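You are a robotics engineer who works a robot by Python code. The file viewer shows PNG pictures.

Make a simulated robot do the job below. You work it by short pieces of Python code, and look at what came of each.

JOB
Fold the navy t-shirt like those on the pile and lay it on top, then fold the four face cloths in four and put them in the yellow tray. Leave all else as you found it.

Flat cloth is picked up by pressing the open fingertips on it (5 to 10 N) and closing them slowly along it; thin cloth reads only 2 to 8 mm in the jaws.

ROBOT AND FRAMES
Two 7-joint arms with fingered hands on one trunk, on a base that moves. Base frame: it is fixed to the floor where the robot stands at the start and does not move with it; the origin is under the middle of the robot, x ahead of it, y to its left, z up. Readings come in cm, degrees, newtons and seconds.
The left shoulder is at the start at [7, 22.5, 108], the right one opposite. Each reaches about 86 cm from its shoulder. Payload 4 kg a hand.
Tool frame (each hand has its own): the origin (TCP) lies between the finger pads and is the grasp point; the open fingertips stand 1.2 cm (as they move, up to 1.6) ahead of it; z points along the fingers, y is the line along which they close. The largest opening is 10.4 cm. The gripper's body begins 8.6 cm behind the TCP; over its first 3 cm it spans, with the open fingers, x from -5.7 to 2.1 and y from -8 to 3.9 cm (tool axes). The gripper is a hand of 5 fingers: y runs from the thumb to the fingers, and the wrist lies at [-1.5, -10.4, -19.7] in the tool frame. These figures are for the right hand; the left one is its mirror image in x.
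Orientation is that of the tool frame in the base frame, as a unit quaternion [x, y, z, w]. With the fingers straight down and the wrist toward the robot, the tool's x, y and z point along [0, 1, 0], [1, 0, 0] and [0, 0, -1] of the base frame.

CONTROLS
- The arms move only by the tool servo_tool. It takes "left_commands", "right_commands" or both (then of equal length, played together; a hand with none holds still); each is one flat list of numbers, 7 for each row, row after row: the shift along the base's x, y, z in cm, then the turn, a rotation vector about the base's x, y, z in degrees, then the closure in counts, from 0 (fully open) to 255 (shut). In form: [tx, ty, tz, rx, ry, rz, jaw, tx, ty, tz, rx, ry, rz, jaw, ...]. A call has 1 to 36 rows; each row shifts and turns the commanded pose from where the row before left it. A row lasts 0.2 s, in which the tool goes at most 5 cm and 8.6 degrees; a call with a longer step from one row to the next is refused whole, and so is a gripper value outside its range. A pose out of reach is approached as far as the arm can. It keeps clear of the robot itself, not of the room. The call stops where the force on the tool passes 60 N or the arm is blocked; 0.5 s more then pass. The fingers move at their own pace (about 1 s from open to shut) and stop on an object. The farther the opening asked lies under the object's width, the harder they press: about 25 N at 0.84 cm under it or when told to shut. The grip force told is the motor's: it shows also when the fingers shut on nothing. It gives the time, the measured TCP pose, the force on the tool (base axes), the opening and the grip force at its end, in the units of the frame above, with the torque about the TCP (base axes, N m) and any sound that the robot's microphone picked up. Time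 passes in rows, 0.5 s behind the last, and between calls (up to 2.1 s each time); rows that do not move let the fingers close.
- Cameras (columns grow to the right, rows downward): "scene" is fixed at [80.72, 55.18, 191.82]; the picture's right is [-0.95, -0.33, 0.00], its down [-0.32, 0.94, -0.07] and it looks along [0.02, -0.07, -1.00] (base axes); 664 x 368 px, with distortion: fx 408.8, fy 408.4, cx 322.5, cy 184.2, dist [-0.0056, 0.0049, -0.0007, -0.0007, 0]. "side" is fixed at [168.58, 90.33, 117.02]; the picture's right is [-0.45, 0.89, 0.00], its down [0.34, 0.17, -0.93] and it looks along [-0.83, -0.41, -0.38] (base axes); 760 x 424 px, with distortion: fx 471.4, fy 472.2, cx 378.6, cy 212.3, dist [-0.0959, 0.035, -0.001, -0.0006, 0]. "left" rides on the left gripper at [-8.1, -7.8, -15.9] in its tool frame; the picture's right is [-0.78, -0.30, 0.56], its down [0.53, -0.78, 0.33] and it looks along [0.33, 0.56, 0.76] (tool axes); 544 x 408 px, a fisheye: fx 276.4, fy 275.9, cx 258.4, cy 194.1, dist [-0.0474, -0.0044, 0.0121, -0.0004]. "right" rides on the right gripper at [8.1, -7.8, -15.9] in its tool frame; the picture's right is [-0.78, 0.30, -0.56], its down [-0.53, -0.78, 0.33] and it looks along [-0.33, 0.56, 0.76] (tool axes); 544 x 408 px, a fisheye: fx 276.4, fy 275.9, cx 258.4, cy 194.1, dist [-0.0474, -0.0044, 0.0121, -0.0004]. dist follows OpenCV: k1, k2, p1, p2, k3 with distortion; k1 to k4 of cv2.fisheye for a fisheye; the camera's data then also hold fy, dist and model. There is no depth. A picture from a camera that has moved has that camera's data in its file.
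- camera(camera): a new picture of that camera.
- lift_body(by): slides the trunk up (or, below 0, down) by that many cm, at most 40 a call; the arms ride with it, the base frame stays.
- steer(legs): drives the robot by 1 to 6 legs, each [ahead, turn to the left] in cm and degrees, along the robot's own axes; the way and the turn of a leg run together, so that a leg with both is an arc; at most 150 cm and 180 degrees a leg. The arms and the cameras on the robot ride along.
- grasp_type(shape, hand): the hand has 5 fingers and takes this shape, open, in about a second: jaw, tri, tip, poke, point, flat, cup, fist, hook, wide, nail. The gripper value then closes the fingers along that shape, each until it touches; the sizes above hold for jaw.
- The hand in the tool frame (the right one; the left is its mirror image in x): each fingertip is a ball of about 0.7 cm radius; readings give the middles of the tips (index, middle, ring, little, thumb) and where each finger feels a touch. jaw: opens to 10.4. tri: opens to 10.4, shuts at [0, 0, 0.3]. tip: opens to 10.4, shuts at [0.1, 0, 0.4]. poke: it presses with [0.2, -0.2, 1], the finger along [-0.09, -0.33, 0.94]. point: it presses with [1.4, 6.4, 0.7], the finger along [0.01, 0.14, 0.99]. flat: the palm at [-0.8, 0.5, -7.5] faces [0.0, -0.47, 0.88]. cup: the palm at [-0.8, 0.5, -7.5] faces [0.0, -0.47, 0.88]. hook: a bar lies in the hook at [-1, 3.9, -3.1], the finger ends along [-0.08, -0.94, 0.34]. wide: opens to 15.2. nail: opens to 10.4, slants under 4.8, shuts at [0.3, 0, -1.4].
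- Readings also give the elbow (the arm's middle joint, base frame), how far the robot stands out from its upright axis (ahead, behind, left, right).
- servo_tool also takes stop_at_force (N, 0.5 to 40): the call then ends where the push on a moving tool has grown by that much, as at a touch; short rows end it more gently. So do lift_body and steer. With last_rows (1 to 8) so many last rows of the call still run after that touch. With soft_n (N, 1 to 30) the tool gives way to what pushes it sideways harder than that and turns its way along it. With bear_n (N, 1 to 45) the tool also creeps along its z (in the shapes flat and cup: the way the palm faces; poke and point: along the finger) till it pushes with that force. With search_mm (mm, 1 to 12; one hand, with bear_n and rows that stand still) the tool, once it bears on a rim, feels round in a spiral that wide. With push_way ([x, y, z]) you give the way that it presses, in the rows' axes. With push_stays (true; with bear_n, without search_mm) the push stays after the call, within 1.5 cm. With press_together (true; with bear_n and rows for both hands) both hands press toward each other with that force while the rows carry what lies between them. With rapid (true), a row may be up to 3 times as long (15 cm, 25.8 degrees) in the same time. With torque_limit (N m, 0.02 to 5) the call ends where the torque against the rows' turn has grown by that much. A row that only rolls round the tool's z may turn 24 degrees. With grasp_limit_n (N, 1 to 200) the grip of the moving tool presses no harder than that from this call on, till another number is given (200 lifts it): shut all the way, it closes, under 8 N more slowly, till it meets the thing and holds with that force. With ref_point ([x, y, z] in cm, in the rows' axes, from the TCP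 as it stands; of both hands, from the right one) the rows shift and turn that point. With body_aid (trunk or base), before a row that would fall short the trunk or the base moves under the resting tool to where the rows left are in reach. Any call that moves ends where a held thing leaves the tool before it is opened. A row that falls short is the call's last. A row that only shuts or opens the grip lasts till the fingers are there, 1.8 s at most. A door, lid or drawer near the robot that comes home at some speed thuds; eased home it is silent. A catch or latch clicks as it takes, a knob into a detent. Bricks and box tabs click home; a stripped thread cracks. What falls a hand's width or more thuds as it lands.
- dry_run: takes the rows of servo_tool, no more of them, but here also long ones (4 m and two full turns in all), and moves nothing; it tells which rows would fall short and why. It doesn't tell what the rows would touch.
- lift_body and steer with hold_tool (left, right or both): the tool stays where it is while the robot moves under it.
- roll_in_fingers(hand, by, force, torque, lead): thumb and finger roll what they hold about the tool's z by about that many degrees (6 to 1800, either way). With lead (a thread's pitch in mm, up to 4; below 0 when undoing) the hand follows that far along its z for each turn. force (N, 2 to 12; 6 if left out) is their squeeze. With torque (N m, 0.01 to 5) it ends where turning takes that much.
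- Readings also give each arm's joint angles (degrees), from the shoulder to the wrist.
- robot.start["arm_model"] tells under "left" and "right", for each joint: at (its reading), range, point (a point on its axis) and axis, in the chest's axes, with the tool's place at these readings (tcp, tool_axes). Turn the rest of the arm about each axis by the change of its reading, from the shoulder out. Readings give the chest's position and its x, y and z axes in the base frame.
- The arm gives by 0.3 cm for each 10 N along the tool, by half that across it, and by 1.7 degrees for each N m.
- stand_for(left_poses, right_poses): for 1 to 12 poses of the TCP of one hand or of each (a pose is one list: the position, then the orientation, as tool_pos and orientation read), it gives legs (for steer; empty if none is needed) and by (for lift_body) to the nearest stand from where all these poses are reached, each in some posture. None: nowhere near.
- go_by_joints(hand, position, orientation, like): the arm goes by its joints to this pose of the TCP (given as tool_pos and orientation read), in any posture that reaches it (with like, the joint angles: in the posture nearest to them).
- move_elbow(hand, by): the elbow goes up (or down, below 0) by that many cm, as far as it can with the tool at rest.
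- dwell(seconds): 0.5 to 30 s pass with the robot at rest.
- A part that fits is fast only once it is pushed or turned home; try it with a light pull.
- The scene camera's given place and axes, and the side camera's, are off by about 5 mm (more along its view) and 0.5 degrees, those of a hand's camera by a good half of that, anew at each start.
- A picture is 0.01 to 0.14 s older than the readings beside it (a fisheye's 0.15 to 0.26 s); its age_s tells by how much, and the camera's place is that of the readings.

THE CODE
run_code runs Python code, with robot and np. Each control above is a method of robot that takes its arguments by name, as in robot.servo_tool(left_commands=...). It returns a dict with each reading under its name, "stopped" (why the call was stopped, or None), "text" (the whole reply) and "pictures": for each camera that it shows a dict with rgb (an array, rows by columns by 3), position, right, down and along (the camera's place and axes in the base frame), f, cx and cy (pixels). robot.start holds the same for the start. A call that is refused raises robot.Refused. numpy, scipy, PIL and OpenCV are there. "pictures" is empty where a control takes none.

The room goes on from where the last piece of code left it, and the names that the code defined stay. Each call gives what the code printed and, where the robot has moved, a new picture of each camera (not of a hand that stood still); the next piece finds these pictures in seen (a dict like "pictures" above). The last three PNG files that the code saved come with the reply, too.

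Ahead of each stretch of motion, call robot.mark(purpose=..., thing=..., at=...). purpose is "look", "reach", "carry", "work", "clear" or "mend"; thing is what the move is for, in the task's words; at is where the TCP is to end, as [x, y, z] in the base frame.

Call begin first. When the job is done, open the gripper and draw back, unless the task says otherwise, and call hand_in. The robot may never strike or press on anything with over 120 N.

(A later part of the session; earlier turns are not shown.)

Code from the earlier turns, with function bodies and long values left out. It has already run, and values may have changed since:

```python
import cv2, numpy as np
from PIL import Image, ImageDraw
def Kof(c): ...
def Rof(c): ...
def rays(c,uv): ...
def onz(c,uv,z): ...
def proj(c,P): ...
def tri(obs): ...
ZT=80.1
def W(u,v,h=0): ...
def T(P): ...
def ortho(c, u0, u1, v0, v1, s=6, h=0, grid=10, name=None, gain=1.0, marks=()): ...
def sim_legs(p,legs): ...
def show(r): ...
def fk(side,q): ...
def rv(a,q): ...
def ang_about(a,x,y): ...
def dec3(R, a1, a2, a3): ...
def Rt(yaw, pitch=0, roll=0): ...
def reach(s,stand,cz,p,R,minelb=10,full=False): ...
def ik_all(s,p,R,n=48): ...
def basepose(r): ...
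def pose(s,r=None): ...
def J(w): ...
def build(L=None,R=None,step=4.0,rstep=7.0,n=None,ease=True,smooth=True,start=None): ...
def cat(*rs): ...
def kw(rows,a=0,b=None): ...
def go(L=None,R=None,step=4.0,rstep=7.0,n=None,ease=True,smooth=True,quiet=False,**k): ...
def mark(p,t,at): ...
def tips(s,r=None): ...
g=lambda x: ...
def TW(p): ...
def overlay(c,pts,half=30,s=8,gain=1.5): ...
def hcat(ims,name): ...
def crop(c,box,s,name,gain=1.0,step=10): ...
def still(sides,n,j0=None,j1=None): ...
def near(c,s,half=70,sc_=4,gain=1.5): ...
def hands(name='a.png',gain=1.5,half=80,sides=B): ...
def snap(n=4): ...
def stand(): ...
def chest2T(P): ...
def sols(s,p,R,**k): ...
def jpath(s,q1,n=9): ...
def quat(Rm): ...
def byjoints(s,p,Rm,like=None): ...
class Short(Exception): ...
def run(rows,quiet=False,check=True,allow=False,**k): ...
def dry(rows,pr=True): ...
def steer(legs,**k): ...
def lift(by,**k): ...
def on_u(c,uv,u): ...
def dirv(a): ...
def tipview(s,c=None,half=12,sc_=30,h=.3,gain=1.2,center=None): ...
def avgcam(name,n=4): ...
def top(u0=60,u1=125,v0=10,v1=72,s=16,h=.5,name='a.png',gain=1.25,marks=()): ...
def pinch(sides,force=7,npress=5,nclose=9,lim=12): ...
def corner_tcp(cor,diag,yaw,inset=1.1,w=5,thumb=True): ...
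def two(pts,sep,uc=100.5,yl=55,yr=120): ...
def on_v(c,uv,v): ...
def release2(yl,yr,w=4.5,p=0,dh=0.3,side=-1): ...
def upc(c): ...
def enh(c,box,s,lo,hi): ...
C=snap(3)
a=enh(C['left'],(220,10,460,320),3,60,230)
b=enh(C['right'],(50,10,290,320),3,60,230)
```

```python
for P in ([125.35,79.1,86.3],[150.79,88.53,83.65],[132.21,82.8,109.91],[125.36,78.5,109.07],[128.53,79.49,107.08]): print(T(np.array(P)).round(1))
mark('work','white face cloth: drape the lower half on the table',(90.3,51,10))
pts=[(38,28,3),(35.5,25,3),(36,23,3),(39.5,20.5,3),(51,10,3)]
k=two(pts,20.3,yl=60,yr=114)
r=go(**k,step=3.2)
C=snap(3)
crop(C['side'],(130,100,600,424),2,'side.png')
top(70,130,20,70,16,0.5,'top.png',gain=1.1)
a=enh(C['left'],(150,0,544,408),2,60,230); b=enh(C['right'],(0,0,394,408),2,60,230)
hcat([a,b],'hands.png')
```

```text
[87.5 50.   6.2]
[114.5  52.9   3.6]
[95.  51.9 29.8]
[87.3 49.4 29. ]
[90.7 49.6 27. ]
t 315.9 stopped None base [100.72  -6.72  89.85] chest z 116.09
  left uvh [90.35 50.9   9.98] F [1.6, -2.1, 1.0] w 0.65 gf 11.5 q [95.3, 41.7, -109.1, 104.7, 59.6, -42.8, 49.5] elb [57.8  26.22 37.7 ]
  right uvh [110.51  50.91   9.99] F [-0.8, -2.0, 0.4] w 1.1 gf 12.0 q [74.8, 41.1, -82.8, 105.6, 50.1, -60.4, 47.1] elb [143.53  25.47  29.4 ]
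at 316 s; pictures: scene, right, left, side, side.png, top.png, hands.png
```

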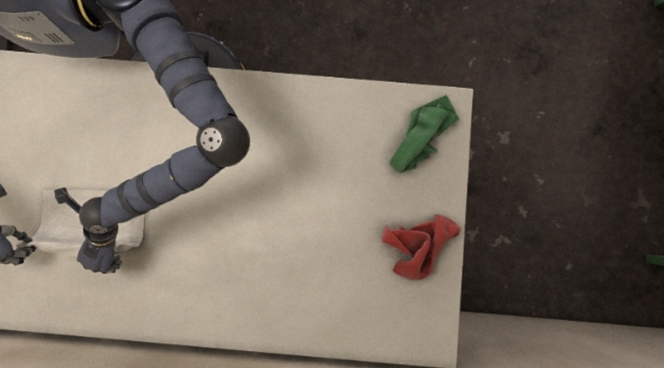

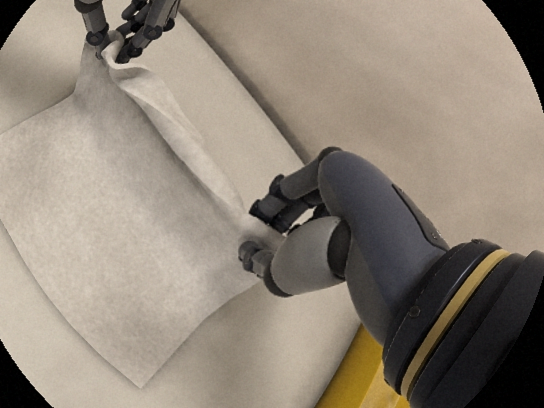

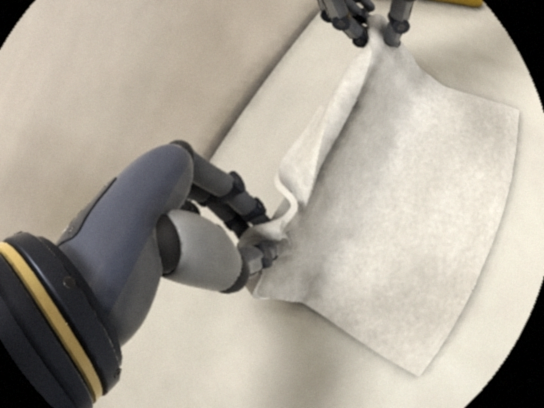

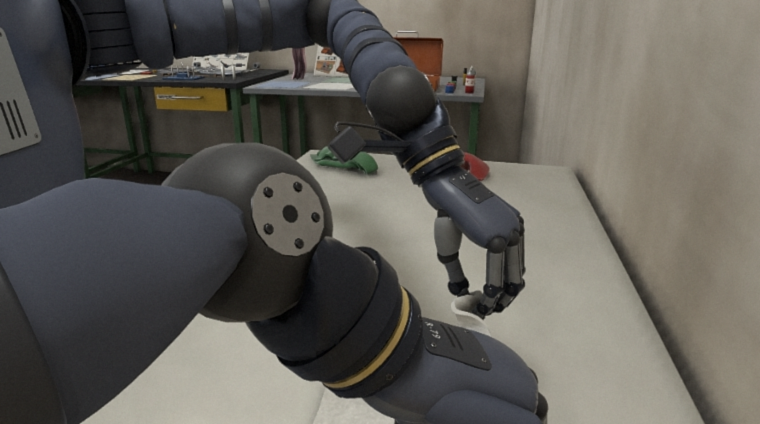

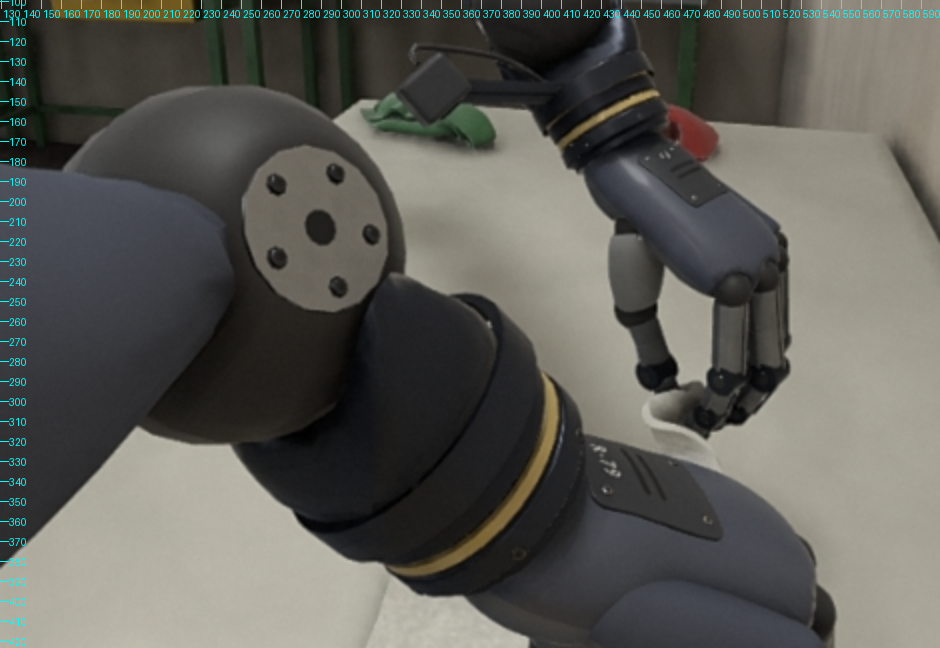

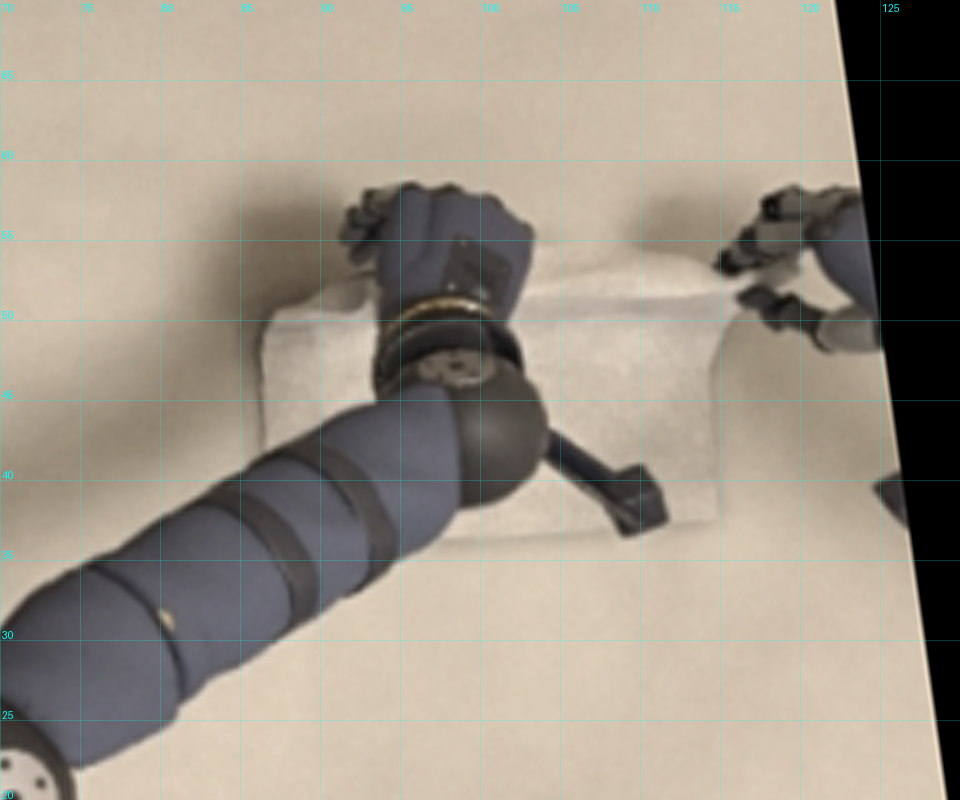

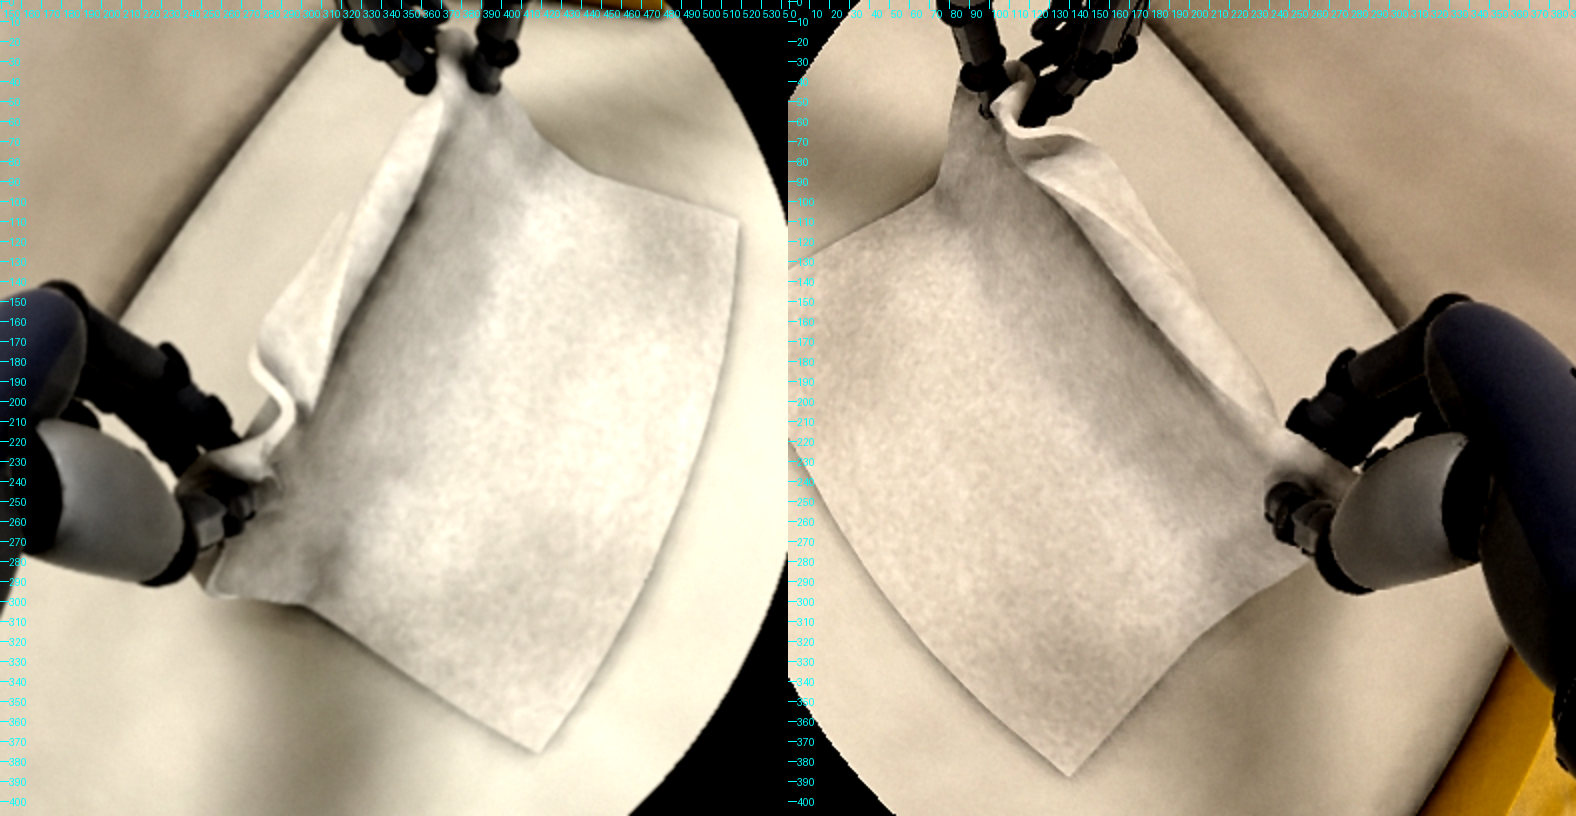

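```python
cl=T(onz(C['left'],[(414,376),(514,110),(296,301),(440,86)],ZT+.4)); cr=T(onz(C['right'],[(139,388),(74,92),(205,316)],ZT+.4))
print(cl.round(1),cr.round(1))
print(T(tri([(C['left'],(514,110)),(C['right'],(139,388))])[0]))
print('topleft',T(tri([(C['left'],(252,296)),(C['right'],(81,50))])[0]))
a=ortho(C['left'],80,120,28,60,s=20,h=.4,grid=5); b=ortho(C['right'],80,120,28,60,s=20,h=.4,grid=5)
hcat([a,b],'a.png')
```

```text
[[ 87.2  36.    0.4]
 [115.4  38.    0.4]
 [ 86.2  50.3   0.4]
 [115.   47.7   0.4]] [[114.9  37.9   0.4]
 [ 86.3  50.1   0.4]
 [114.4  48.    0.4]]
[114.69  38.03   1.15]
topleft [85.75 50.69  6.51]
at 316 s; pictures: a.png
```

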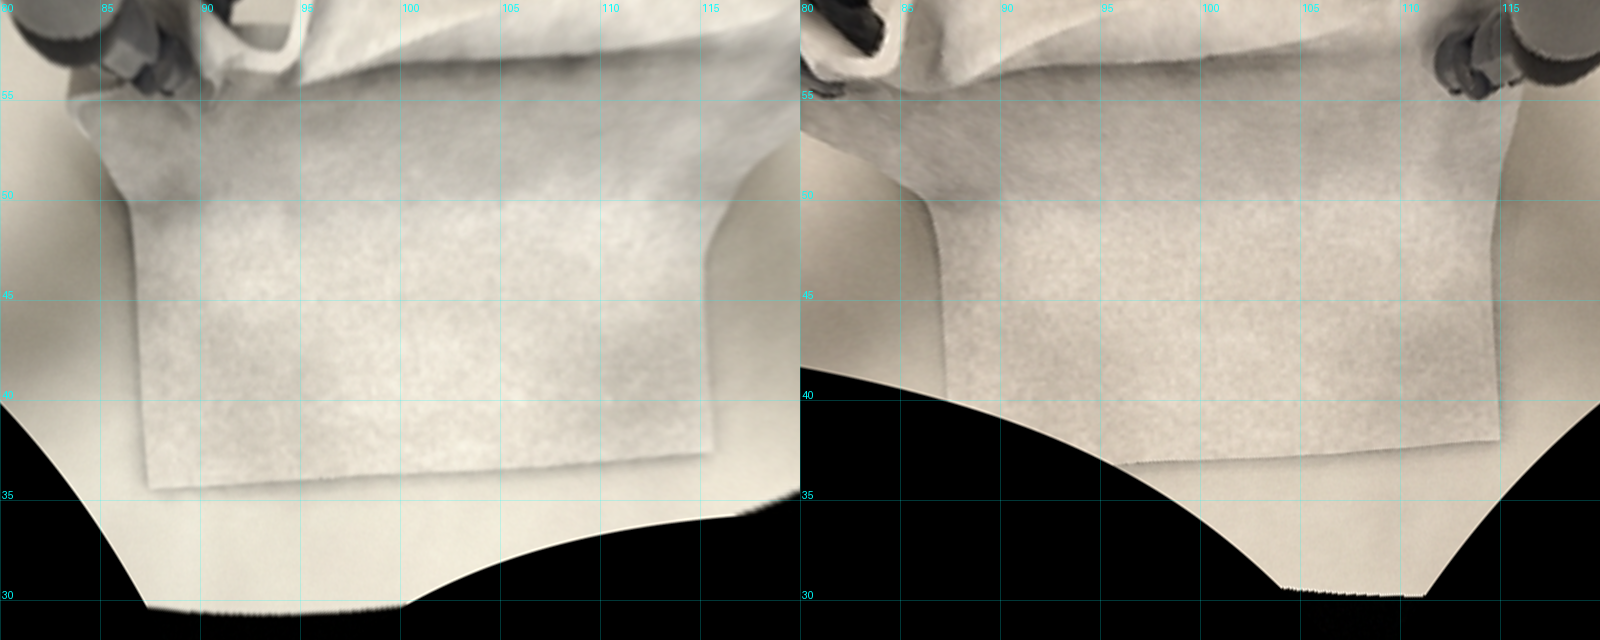

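```python
mark('work','white face cloth: fold in half',(90.8,40,2.4))
Lp=[((90.4,47.5,9.0),Rt(62,7)),((90.6,43.3,6.3),Rt(62,13)),((90.8,40.6,3.7),Rt(62,17)),((90.8,40.0,2.5),Rt(62,18))]
Rp=[((110.5,49.0,8.2),Rt(116,7)),((110.6,45.8,5.7),Rt(116,13)),((110.7,43.6,3.5),Rt(116,17)),((110.7,43.0,2.5),Rt(116,18))]
r=go(L=Lp,R=Rp,step=2.2)
C=snap(3)
a=enh(C['left'],(150,0,544,408),2,60,230); b=enh(C['right'],(0,0,394,408),2,60,230)
hcat([a,b],'hands.png')
a=ortho(C['left'],80,120,28,60,s=20,h=.8,grid=5); b=ortho(C['right'],80,120,28,60,s=20,h=.8,grid=5)
hcat([a,b],'a.png')
top(70,130,20,70,16,0.5,'top.png',gain=1.1)
```

```text
t 318.1 stopped None base [100.72  -6.72  89.85] chest z 116.12
  left uvh [90.78 40.1   2.51] F [0.2, -1.8, 0.5] w 0.67 gf 12.0 q [70.5, 52.3, -106.9, 127.3, 1.4, -51.2, 83.7] elb [53.39 20.63 28.2 ]
  right uvh [110.78  43.04   2.53] F [-1.2, -0.1, 0.2] w 1.1 gf 11.8 q [51.8, 51.0, -82.5, 122.4, 8.8, -50.8, 66.3] elb [147.68  17.82  22.4 ]
at 318 s; pictures: scene, right, left, side, hands.png, a.png, top.png
```

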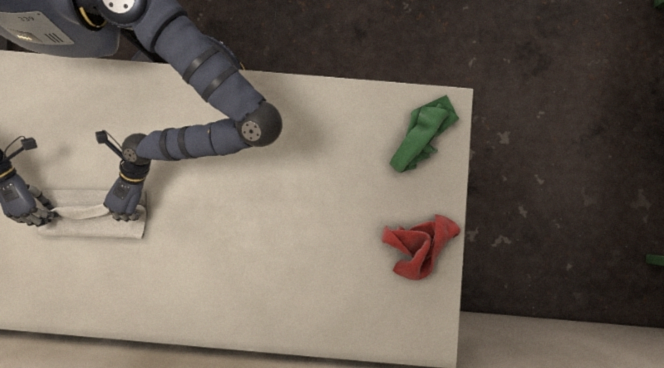

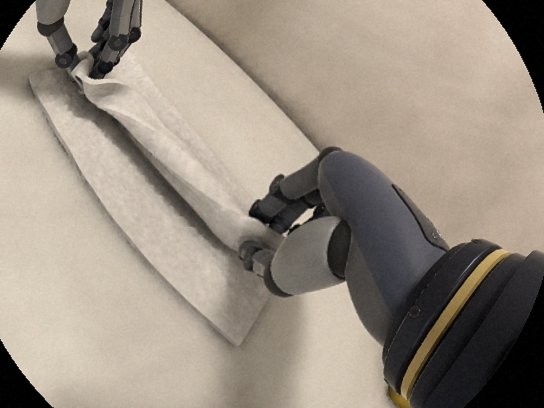

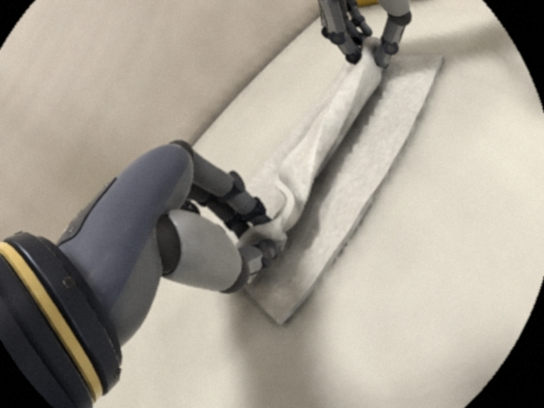

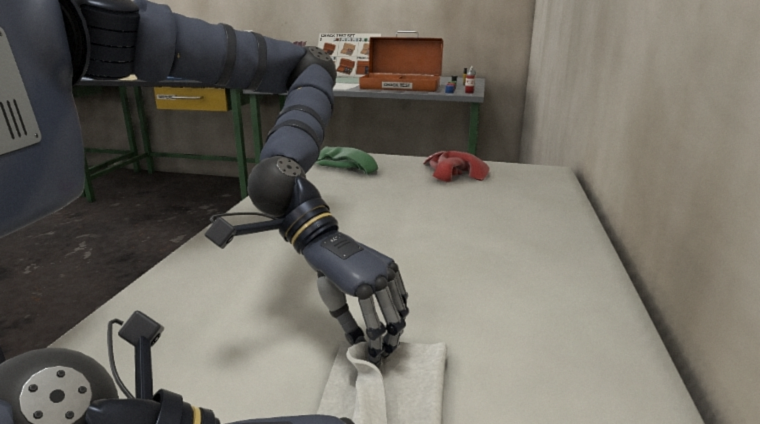

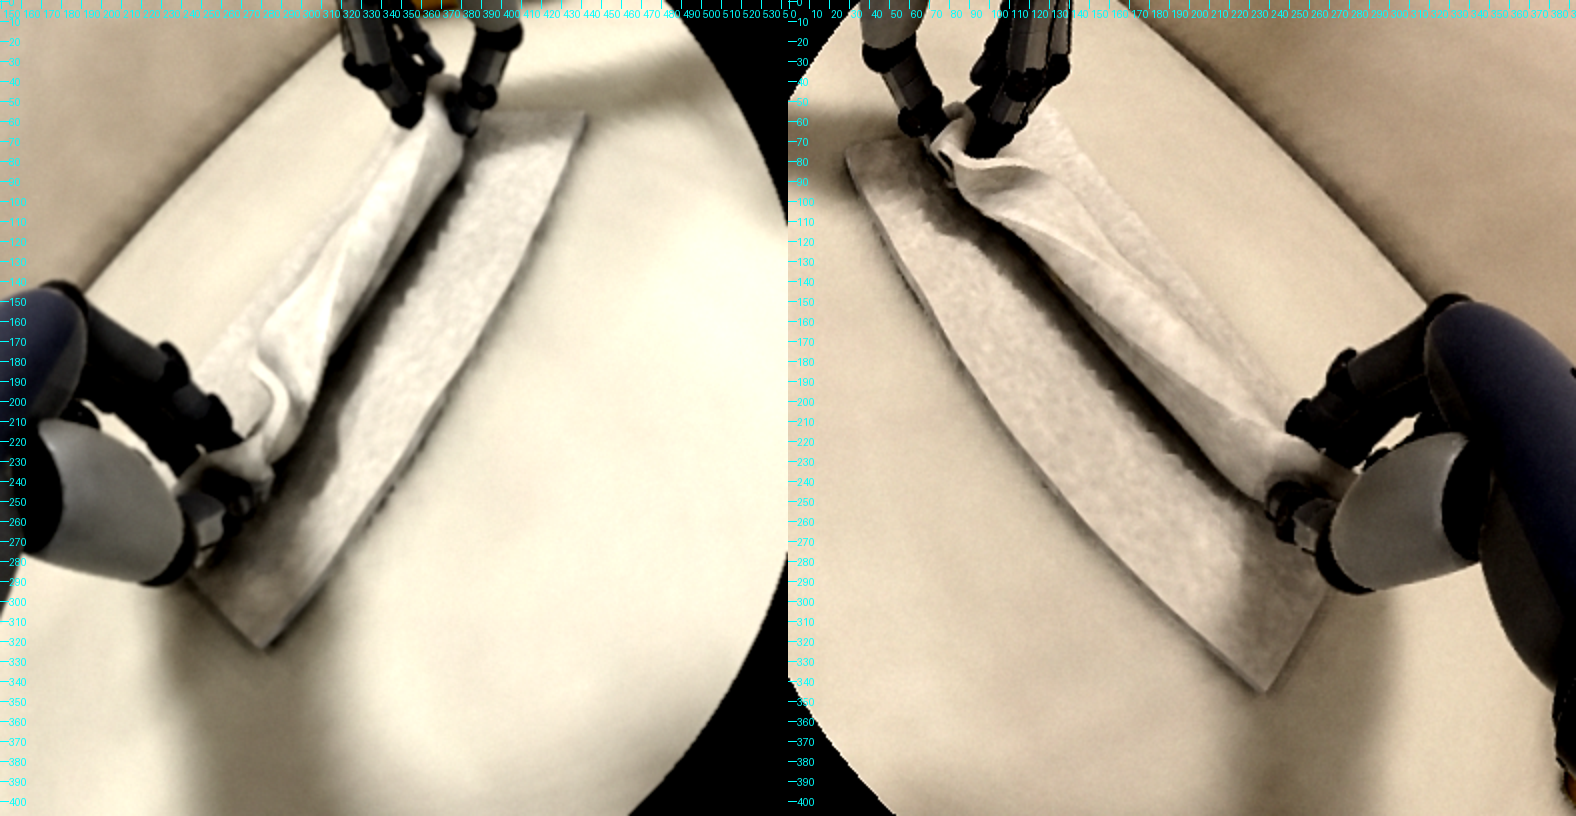

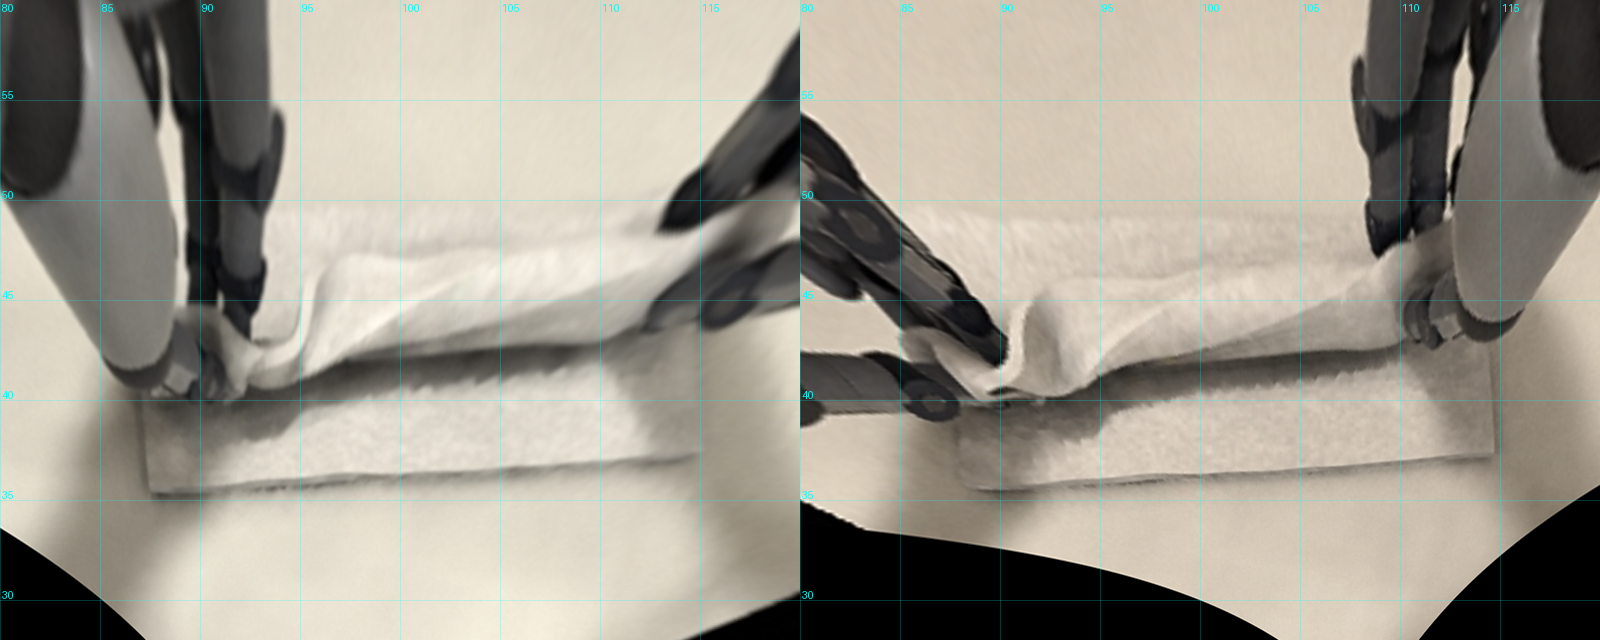

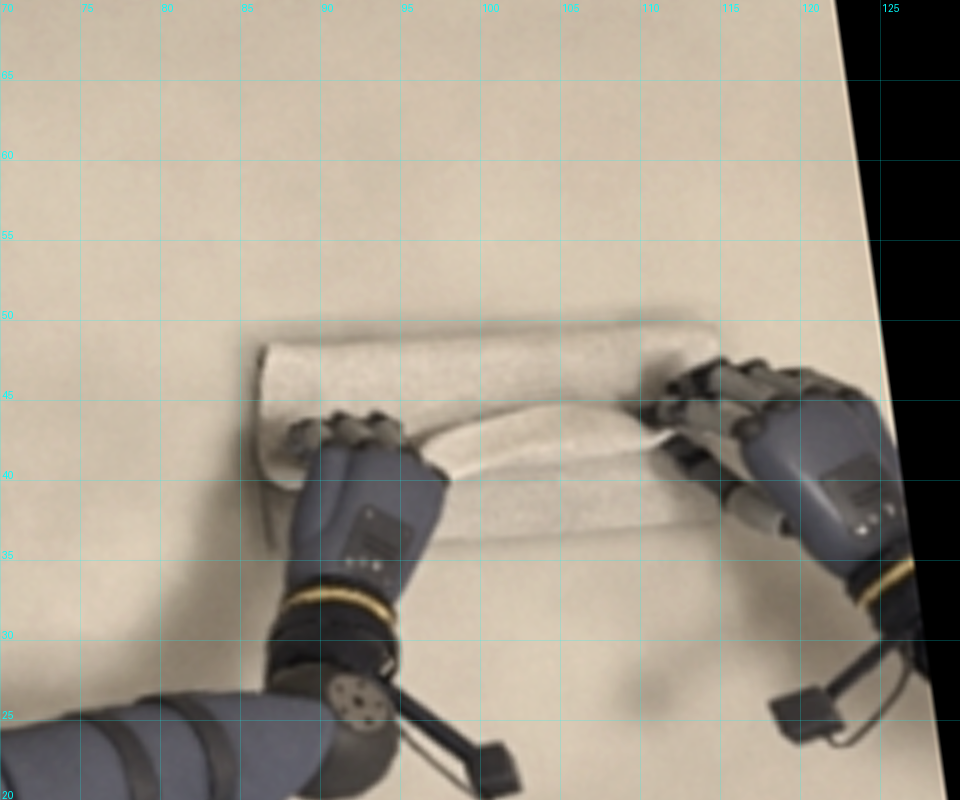

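```python
mark('work','white face cloth: fold in half',(90.7,41.2,2.4))
go(L=[((90.7,41.2,2.4),Rt(62,16))],R=[((110.6,45.0,2.4),Rt(116,16))],n=3,ease=False,quiet=True)
mark('clear','white face cloth',(90,34,9))
a,b=release2(66,112,w=4.5,p=3,dh=.5,side=-1)
C=snap(3)
a_=enh(C['left'],(150,0,544,408),2,60,230); b_=enh(C['right'],(0,0,394,408),2,60,230)
hcat([a_,b_],'hands.png')
crop(C['side'],(280,280,500,424),5,'side.png')
top(80,125,28,58,20,0.5,'top.png',gain=1.1); print(a,b)
```

```text
[90.   39.78  2.86] [111.14  43.62   2.91]
at 321 s; pictures: scene, right, left, side, hands.png, side.png, top.png
```

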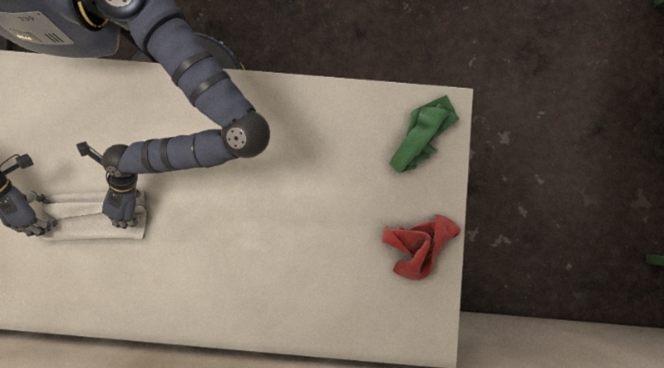

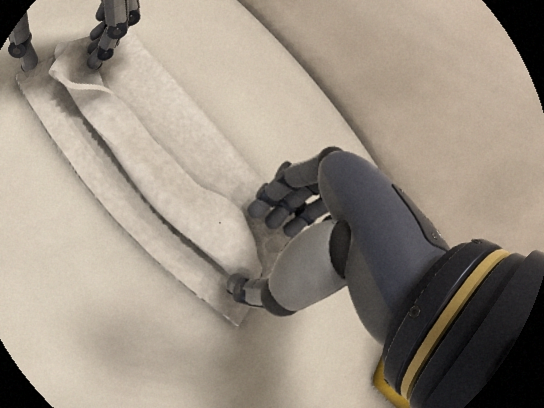

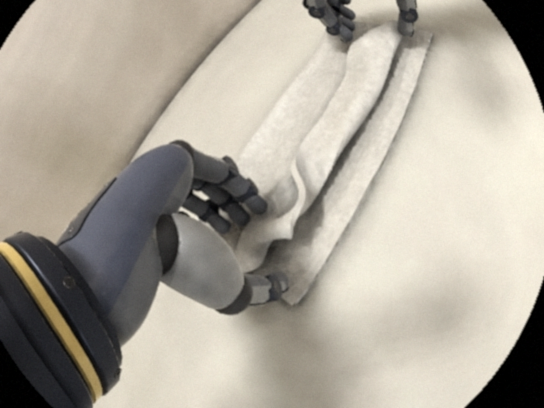

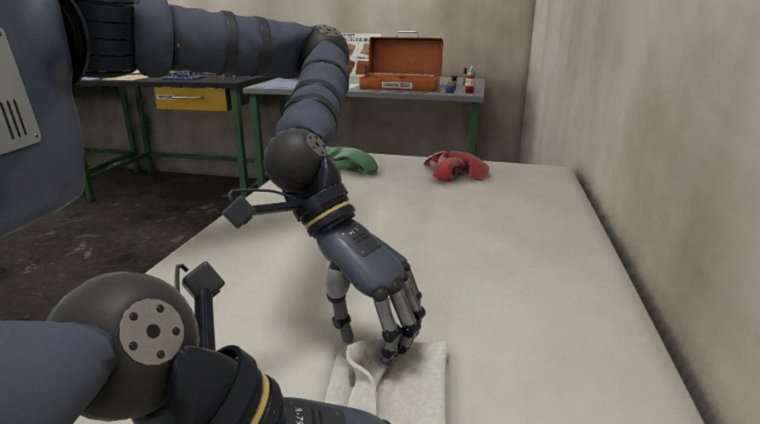

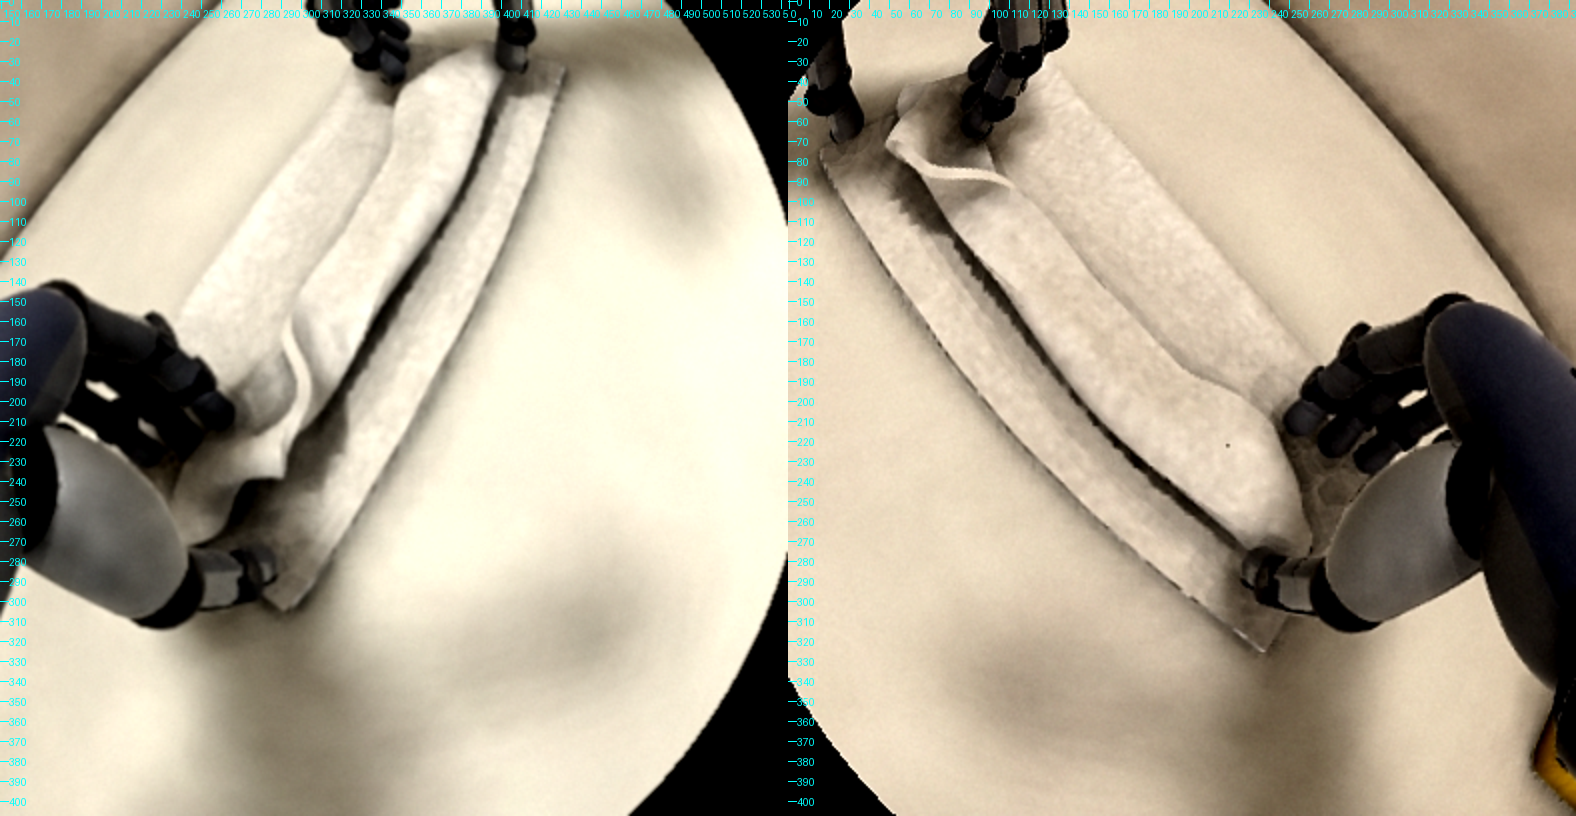

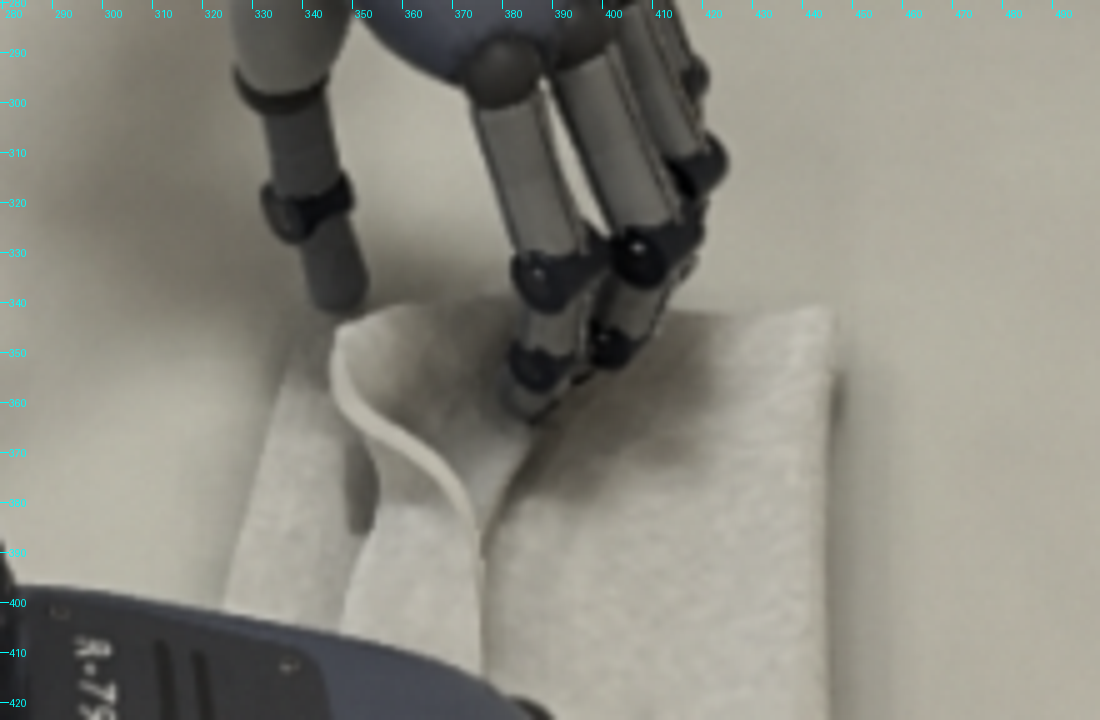

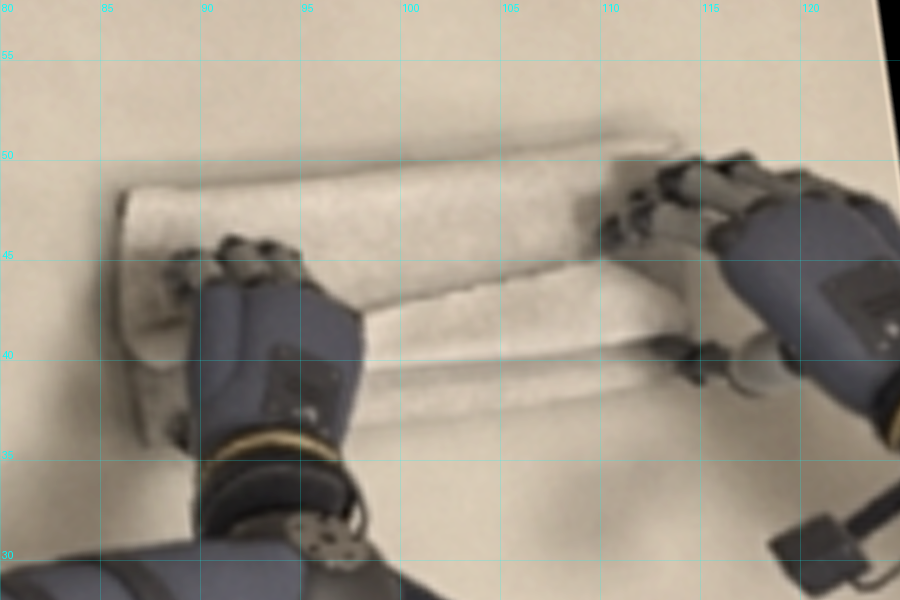

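```python
mark('work','white face cloth: smooth the turned-back edge',(91,32.5,3))
Lp=[((90.6,38.6,2.45),Rt(72,0)),((91.3,35.0,2.5),Rt(76,0)),((91.3,32.3,3.0),Rt(78,0)),((91.0,31.0,7),Rt(78,0))]
Rp=[((111.0,42.4,2.4),Rt(108,0)),((110.8,38.4,2.5),Rt(104,0)),((110.8,35.0,3.0),Rt(102,0)),((111.2,33.5,7),Rt(102,0))]
r=go(L=Lp,R=Rp,step=1.5)
C=snap(3)
a_=enh(C['left'],(150,0,544,408),2,60,230); b_=enh(C['right'],(0,0,394,408),2,60,230)
hcat([a_,b_],'hands.png')
crop(C['side'],(280,280,500,424),5,'side.png')
top(80,125,28,58,20,0.5,'top.png',gain=1.1)
```

```text
t 323.3 stopped None base [100.71  -6.72  89.85] chest z 116.14
  left uvh [91.05 30.99  7.04] F [1.1, -0.8, 0.1] w 4.39 gf 0.1 q [80.5, 43.8, -104.9, 142.5, 31.0, -83.5, 94.0] elb [56.9  25.11 31.4 ]
  right uvh [111.17  33.52   7.  ] F [0.5, -0.4, -0.1] w 4.42 gf 0.0 q [61.4, 46.3, -82.9, 138.4, 30.6, -86.7, 77.0] elb [145.83  21.48  24.7 ]
at 323 s; pictures: scene, right, left, side, hands.png, side.png, top.png
```

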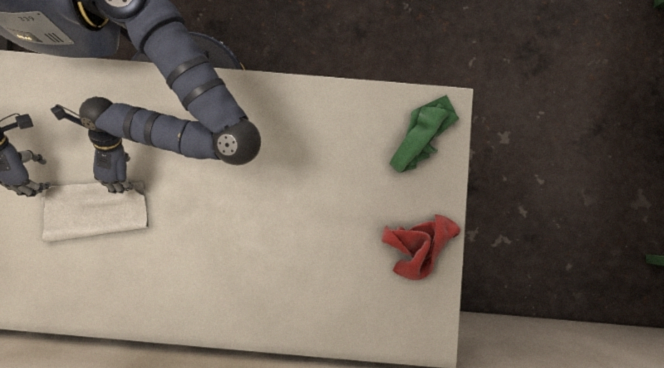

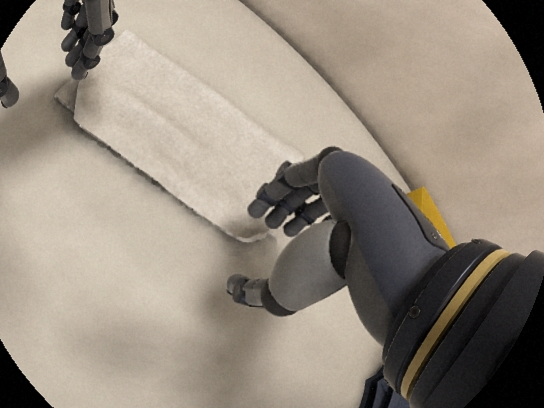

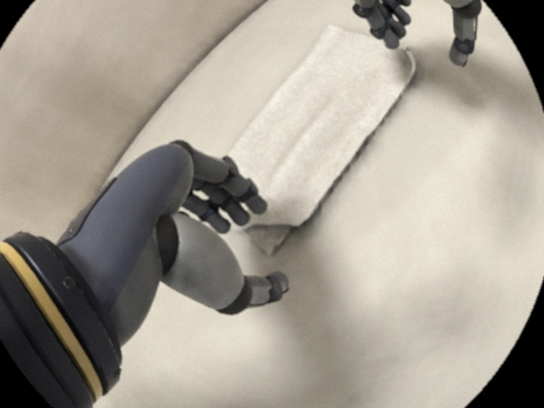

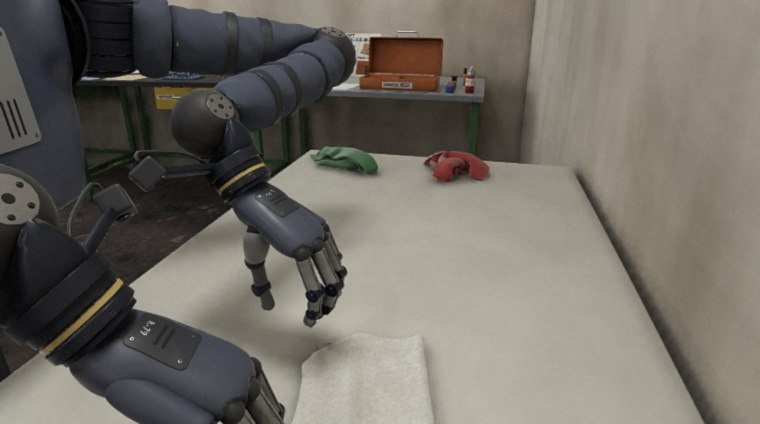

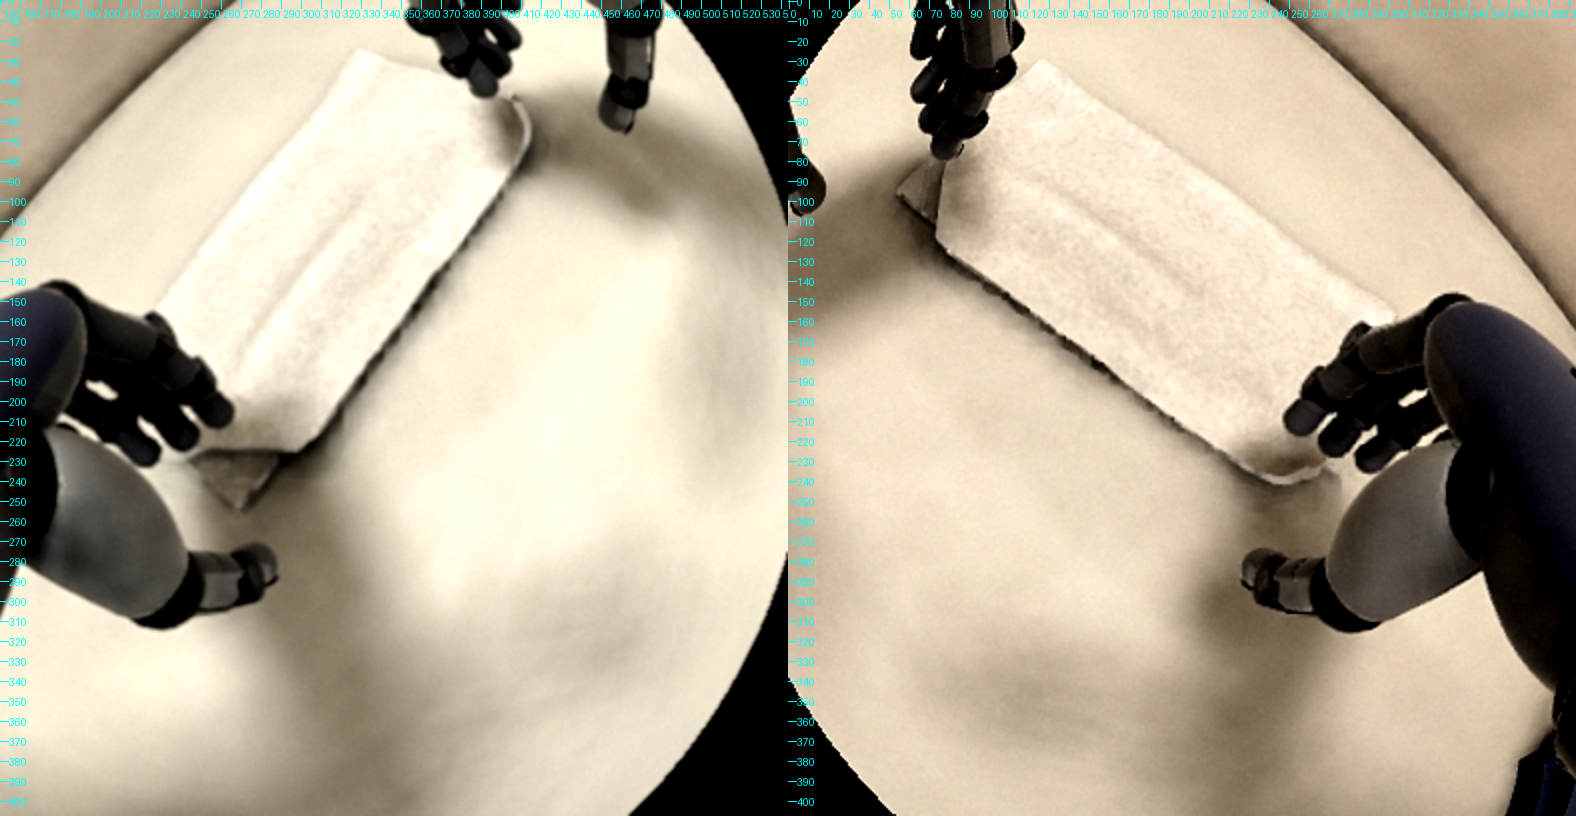

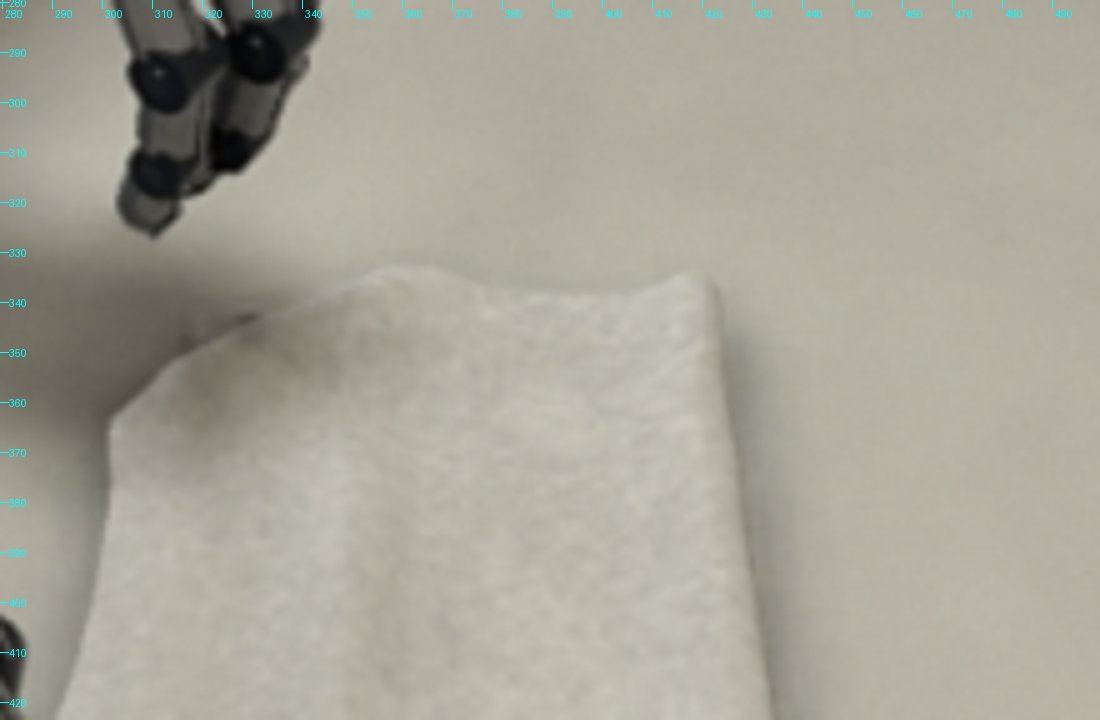

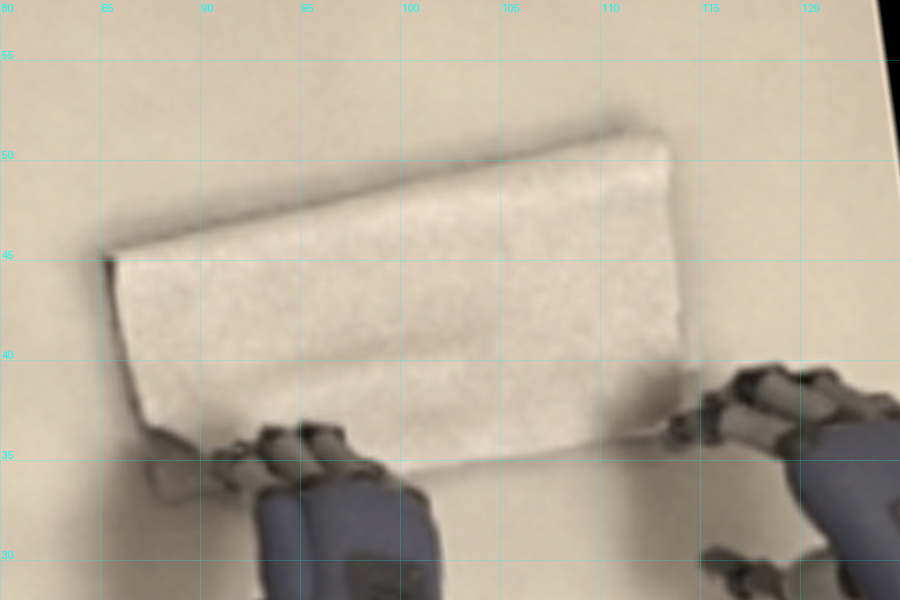

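```python
def encam(c,lo,hi):
    c2=dict(c); c2['rgb']=(np.clip((c['rgb'].astype(float)-lo)/(hi-lo),0,1)*255).astype(np.uint8); return c2
C=snap(8)
a=ortho(encam(C['left'],50,240),80,120,26,56,s=20,h=.8,grid=5); b=ortho(encam(C['right'],50,230),80,120,26,56,s=20,h=.8,grid=5)
hcat([a,b],'a.png')
a=enh(C['left'],(220,190,330,270),7,40,230); b=enh(C['right'],(35,55,145,150),6,30,220)
hcat([a,b],'b.png')
a=enh(C['left'],(360,20,440,110),7,80,250); b=enh(C['right'],(205,190,305,265),8,60,220)
hcat([a,b],'c.png')
```

```text
at 323 s; pictures: a.png, b.png, c.png
```

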